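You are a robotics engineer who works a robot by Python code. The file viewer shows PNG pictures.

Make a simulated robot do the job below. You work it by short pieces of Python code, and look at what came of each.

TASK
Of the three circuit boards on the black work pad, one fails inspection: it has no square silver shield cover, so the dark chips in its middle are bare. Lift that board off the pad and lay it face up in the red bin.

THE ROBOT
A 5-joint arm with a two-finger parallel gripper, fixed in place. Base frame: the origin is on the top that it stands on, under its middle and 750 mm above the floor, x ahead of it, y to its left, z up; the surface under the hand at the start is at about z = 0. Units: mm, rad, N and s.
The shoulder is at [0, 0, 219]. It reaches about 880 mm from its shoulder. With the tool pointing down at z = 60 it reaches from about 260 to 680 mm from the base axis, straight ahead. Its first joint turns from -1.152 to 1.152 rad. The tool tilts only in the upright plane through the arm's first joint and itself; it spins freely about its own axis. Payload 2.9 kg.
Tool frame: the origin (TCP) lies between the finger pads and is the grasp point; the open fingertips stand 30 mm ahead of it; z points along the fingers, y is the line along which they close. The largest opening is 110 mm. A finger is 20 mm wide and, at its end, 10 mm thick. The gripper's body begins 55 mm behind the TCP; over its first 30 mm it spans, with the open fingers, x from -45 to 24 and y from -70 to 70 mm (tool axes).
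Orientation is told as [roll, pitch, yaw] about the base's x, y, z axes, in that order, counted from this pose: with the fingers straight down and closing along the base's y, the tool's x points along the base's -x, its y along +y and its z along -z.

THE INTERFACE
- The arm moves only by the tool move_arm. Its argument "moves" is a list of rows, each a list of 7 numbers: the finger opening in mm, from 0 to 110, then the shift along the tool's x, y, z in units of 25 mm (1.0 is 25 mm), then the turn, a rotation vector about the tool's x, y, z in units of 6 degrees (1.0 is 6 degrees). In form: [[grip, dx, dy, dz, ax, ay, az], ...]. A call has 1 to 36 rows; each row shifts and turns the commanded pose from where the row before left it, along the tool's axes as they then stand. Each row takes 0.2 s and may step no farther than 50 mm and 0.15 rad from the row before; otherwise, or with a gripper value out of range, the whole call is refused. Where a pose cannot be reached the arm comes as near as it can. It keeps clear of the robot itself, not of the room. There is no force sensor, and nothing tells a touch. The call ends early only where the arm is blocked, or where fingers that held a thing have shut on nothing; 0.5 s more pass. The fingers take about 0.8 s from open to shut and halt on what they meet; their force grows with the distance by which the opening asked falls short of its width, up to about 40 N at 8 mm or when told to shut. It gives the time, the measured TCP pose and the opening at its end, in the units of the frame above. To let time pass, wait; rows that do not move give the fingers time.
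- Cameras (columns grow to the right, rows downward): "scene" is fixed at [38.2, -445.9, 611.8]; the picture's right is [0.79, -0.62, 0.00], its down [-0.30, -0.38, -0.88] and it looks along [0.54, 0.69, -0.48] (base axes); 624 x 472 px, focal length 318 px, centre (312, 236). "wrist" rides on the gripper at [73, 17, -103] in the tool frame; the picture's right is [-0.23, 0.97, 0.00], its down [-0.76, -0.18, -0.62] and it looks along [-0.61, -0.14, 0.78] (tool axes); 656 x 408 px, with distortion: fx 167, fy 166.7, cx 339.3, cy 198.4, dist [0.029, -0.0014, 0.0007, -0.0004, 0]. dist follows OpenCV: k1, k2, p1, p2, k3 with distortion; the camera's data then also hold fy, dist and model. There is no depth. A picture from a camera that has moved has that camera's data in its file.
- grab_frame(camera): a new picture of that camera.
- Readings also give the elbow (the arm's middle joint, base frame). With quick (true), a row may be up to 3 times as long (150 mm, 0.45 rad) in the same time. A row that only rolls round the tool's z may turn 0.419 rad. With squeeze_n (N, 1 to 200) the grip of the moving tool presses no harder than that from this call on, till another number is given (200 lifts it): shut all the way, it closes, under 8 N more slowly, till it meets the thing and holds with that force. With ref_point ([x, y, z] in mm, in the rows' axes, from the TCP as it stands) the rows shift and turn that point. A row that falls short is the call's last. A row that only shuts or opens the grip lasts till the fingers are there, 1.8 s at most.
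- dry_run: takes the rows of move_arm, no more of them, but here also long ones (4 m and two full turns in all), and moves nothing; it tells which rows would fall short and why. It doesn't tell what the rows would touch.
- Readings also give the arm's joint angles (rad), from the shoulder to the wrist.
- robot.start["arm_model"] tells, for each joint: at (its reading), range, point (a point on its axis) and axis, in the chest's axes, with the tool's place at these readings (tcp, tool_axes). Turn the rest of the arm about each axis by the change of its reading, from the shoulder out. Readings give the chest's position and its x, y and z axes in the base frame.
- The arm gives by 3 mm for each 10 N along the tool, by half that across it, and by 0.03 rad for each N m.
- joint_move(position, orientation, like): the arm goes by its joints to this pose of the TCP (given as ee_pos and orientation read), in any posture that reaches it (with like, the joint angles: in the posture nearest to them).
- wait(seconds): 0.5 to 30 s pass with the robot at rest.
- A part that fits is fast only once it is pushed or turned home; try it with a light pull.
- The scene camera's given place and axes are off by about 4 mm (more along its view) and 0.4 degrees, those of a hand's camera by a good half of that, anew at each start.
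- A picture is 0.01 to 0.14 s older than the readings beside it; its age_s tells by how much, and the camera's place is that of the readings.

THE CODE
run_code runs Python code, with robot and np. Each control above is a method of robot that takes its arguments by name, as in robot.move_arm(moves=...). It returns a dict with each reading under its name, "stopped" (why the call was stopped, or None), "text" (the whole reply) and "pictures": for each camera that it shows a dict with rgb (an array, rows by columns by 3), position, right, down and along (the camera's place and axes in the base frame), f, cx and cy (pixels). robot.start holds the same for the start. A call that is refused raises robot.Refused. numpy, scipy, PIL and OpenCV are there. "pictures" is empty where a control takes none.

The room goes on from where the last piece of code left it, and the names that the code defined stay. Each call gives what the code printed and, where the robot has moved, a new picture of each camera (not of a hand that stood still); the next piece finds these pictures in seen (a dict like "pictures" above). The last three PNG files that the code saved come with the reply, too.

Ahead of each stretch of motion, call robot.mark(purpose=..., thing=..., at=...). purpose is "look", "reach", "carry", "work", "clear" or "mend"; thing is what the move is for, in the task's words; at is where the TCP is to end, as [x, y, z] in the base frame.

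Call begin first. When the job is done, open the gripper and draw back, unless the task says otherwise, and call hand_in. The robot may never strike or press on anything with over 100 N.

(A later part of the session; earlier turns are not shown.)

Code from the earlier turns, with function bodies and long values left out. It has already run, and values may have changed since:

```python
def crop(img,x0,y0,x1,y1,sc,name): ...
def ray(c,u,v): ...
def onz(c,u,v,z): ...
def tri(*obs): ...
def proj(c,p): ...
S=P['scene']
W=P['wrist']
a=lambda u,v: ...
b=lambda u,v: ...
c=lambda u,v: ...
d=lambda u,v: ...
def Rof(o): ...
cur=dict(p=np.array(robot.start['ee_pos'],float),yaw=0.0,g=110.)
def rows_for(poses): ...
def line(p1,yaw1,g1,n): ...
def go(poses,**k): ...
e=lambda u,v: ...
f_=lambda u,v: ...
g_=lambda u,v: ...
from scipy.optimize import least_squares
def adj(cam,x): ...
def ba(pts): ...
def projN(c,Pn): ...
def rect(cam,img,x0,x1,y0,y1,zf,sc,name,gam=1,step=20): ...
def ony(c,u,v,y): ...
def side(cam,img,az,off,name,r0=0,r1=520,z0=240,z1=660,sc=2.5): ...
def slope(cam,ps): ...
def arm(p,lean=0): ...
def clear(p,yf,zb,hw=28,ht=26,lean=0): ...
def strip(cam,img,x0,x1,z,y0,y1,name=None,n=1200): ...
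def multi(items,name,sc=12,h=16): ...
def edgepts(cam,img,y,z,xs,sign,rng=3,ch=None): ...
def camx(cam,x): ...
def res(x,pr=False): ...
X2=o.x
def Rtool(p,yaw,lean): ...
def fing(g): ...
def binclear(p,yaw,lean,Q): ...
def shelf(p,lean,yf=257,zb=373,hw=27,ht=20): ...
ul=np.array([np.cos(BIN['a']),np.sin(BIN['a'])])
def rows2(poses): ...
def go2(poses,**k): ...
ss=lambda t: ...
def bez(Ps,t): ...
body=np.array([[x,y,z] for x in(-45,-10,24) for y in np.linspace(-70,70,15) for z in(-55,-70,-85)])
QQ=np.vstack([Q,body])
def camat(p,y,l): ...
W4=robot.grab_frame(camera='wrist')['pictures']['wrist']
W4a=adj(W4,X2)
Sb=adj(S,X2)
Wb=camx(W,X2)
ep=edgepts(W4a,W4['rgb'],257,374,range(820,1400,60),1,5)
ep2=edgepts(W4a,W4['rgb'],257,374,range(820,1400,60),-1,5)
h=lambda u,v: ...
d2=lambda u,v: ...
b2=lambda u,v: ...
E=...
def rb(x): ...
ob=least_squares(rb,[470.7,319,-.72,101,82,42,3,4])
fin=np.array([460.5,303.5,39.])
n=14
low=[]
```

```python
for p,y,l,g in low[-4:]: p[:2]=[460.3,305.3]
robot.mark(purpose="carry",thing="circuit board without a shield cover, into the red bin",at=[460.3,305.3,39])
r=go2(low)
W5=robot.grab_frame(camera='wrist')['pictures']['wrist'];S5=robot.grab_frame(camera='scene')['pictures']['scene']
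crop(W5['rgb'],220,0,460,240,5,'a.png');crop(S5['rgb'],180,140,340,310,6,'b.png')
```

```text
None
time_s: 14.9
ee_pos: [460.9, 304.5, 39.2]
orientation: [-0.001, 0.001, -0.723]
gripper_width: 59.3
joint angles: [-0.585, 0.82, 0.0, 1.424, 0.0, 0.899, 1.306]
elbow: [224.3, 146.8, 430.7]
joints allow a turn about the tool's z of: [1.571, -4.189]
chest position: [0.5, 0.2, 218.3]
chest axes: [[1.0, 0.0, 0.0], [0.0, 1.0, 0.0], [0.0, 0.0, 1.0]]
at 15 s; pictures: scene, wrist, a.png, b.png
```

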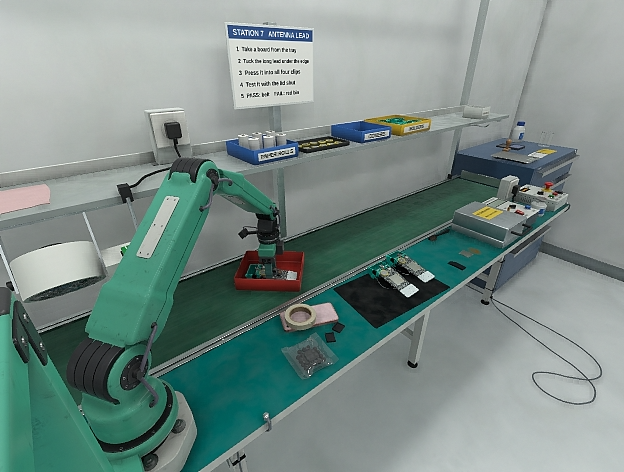

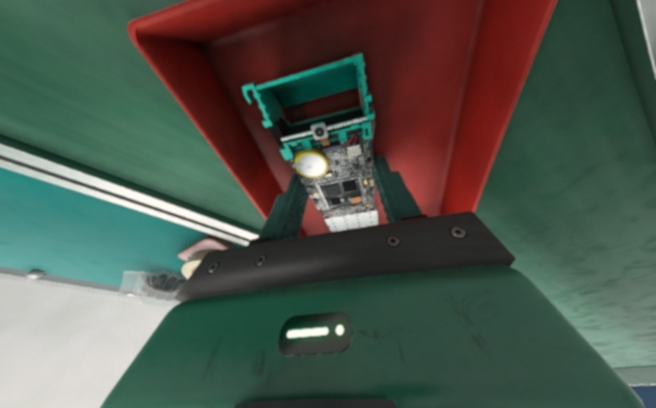

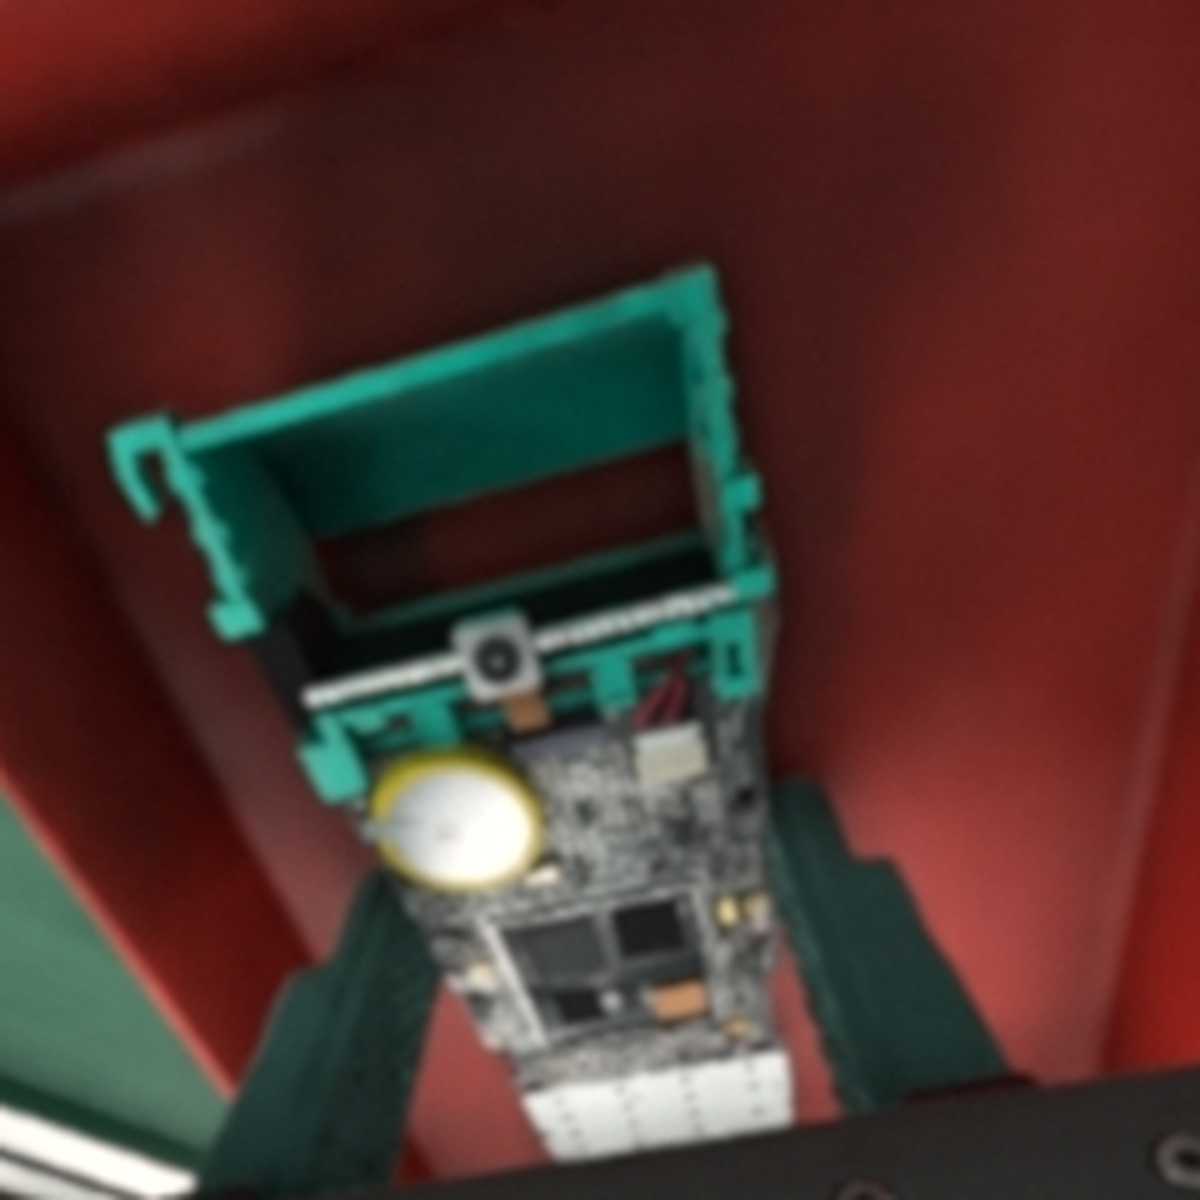

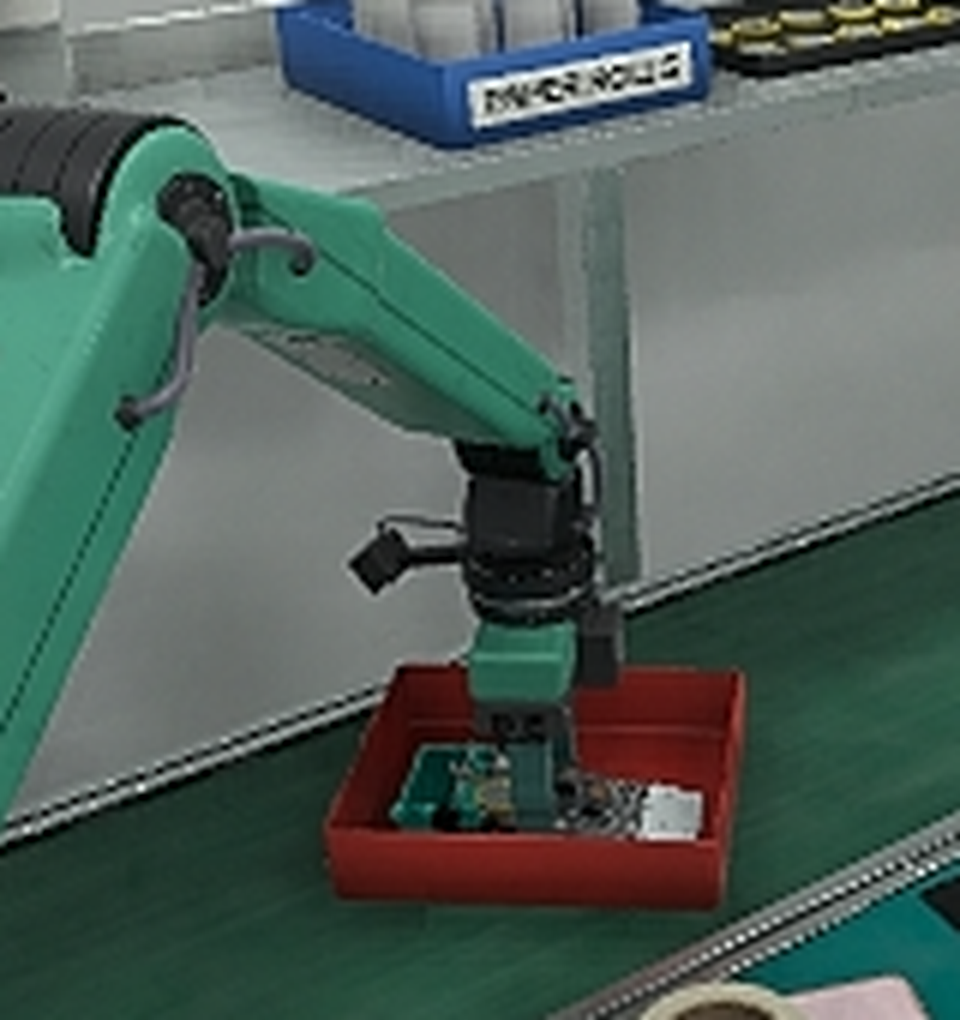

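```python
W5a=adj(W5,X2);k5=lambda u,v:(W5a,220+u/5-.5,v/5-.5)
E+= [(1,'f',[k5(1195,580),k5(1145,850),k5(1108,1050)]),(3,'f',[k5(90,600),k5(220,810),k5(310,950)]),(0,'f',[k5(20,180),k5(280,93)]),(3,'o',[k5(10,805),k5(220,1090)]),(1,'o',[(W5a,556,2),(W5a,480,212)])]
ob=least_squares(rb,ob.x);print(ob.x.round(2),np.sqrt(np.diag(np.linalg.inv(ob.jac.T@ob.jac))).round(2),np.round(ob.fun[-12:],1))
# placed board as points
Bt=np.array([[x,y,z] for x in np.linspace(-84,29,58) for y in np.linspace(-31,31,32) for z in (35-.19*(x+84),30-.19*(x+84))]+[[x,y,z] for x in np.linspace(29,80,20) for y in np.linspace(-36,34,25) for z in (37,22,7,0)])
Bw=cur['p']+Bt@Rtool(cur['p'],cur['yaw'],0).T
from scipy.spatial import cKDTree
T=cKDTree(Bw)
n=14;out=[];p0=cur['p'].copy();u3=np.array([*ul,0])
for i in range(1,n+1):
    t=i/n
    p=bez([p0,p0+u3*42+[0,0,42],p0+u3*62+[0,-15,78],[505,175,150]],ss(t))
    out.append((p,cur['yaw'],0.,74))
QF=np.vstack([fing(74),body])
for (p,y,l,g),row in zip(out,rows2(out)):
    print(p.round(1),np.round(binclear(p,y,l,QF)[:2],1),T.query(p+fing(74)@Rtool(p,y,l).T)[0].min().round(1),round(shelf(p,l,275,370)),round(np.linalg.norm(row[1:4])*25))
```

```text
[471.06 319.33  -0.72 102.88  84.09  42.03   4.57   4.85] [0.32 0.29 0.   0.42 0.42 0.61 0.96 0.41] [-1.5 -0.8 -0.6  3.4  1.3 -1.4  0.4 -0.2 -1.4 -1.1 -1.5  2.9]
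[461.7 304.1  40.8] [ 7.9 10.8] 9.0 22 3
[465.4 300.7  45.9] [ 7.8 15.9] 6.0 23 7
[470.8 295.4  53.6] [ 7.6 23.6] 5.5 24 11
[477.1 288.4  63.3] [13.  33.3] 11.7 26 13
[483.7 279.8  74.3] [11.5 44.3] 23.7 28 15
[489.9 269.6  86. ] [15.9 56. ] 37.2 30 17
[495.2 257.7  97.9] [26.  67.9] 51.1 34 18
[499.4 244.2 109.5] [37.5 79.5] 64.7 39 18
[502.4 229.5 120.3] [48.3 90.3] 77.6 50 19
[504.2 214.2 130. ] [ 58.1 100. ] 89.2 80 18
[505.  199.5 138.2] [ 66.3 108.2] 99.2 121 17
[505.2 187.  144.5] [ 72.5 114.5] 107.0 162 14
[505.1 178.2 148.6] [ 76.9 118.6] 112.0 195 10
[505. 175. 150.] [ 78.5 120. ] 113.9 208 4
at 15 s; pictures: none, as the robot has not moved
```

```python
robot.mark(purpose="clear",thing="circuit board in the red bin",at=[505,175,150])
r=go2([(cur['p'],cur['yaw'],0.,74)])
if 70<r['gripper_width']<79:
    out=[(p,y,l,74+36*float(ss((i-6)/6))) for i,(p,y,l,g) in enumerate(out)]
    r=go2(out)
S6=robot.grab_frame(camera='scene')['pictures']['scene']
crop(S6['rgb'],220,230,330,310,9,'a.png');crop(S6['rgb'],270,225,460,385,6,'b.png')
```

```text
None
time_s: 15.5
ee_pos: [460.9, 304.4, 39.2]
orientation: [-0.001, 0.001, -0.723]
gripper_width: 74.6
joint angles: [-0.585, 0.82, 0.0, 1.424, 0.0, 0.899, 1.306]
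elbow: [224.3, 146.8, 430.7]
joints allow a turn about the tool's z of: [1.571, -4.189]
chest position: [0.5, 0.2, 218.3]
chest axes: [[1.0, 0.0, 0.0], [0.0, 1.0, 0.0], [0.0, 0.0, 1.0]]
None
time_s: 18.9
ee_pos: [505.1, 174.3, 151.3]
orientation: [0.002, -0.002, -0.722]
gripper_width: 107.8
joint angles: [-0.333, 0.607, 0.0, 1.438, 0.0, 1.093, 1.054]
elbow: [209.1, 70.1, 481.0]
joints allow a turn about the tool's z of: [1.92, -4.014]
chest position: [0.5, 0.2, 218.3]
chest axes: [[1.0, 0.0, 0.0], [0.0, 1.0, 0.0], [0.0, 0.0, 1.0]]
at 19 s; pictures: scene, wrist, a.png, b.png
```

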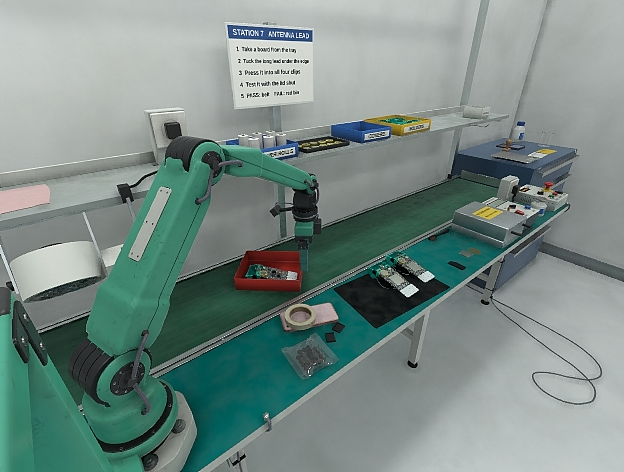

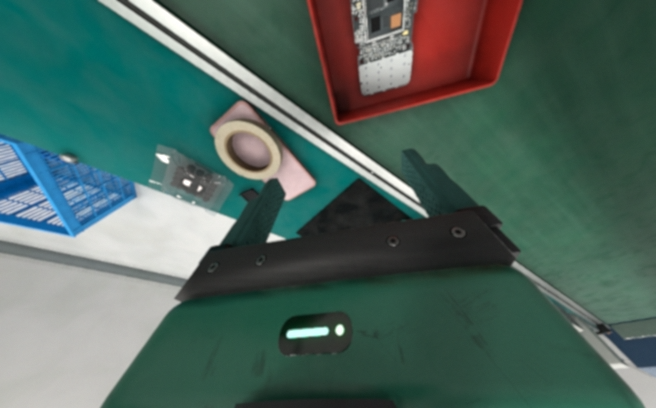

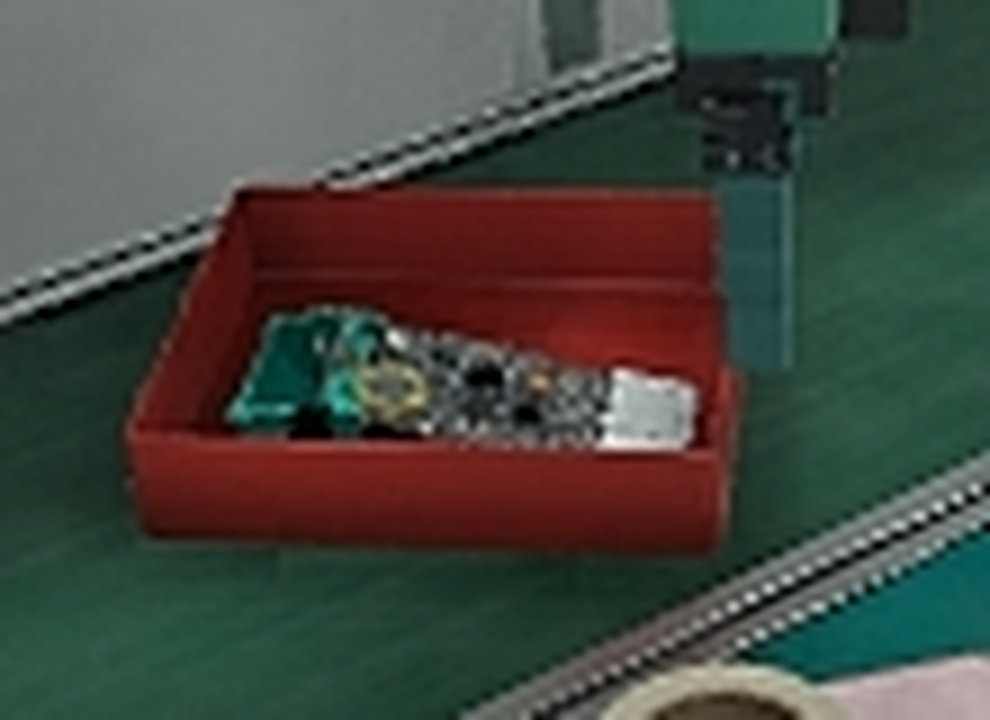

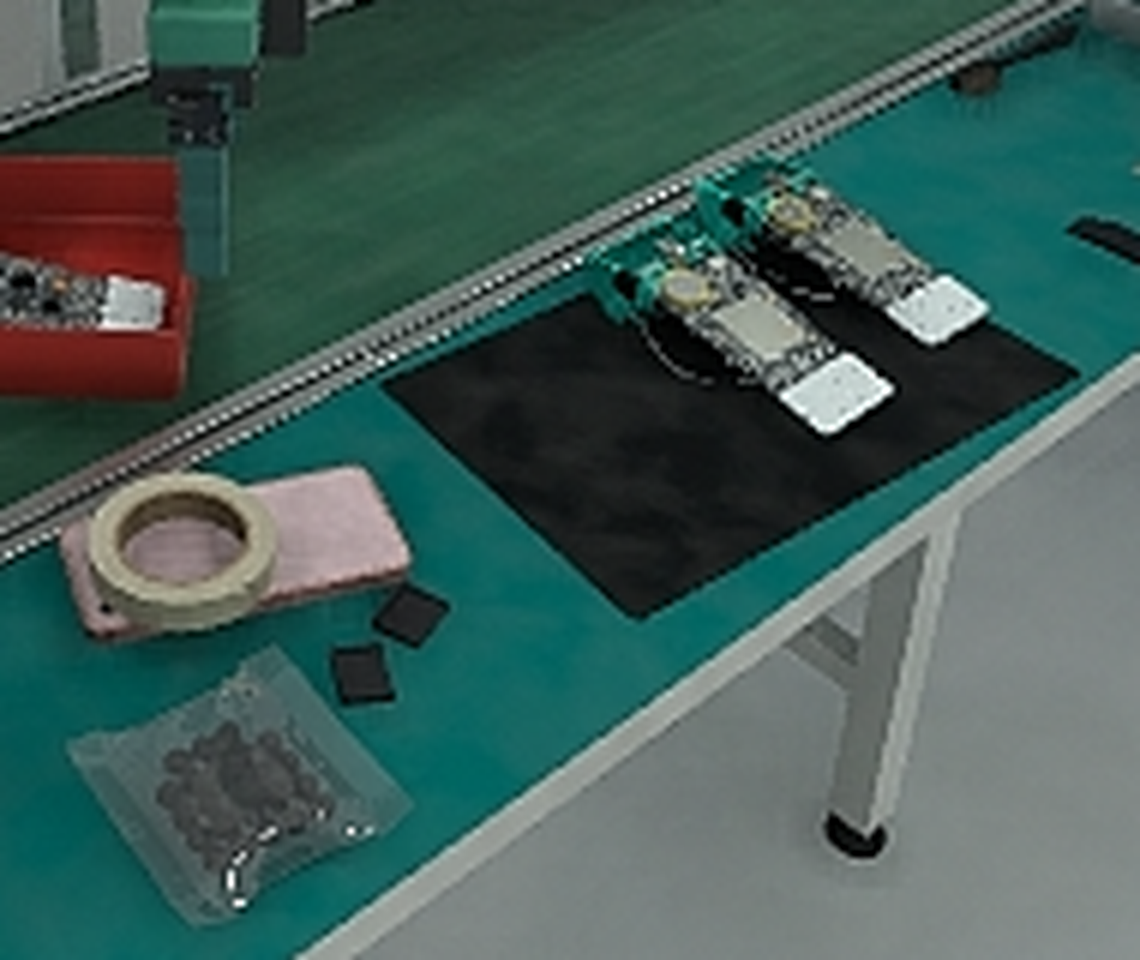

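Request:
hand_in()

```text
Handed in.
```

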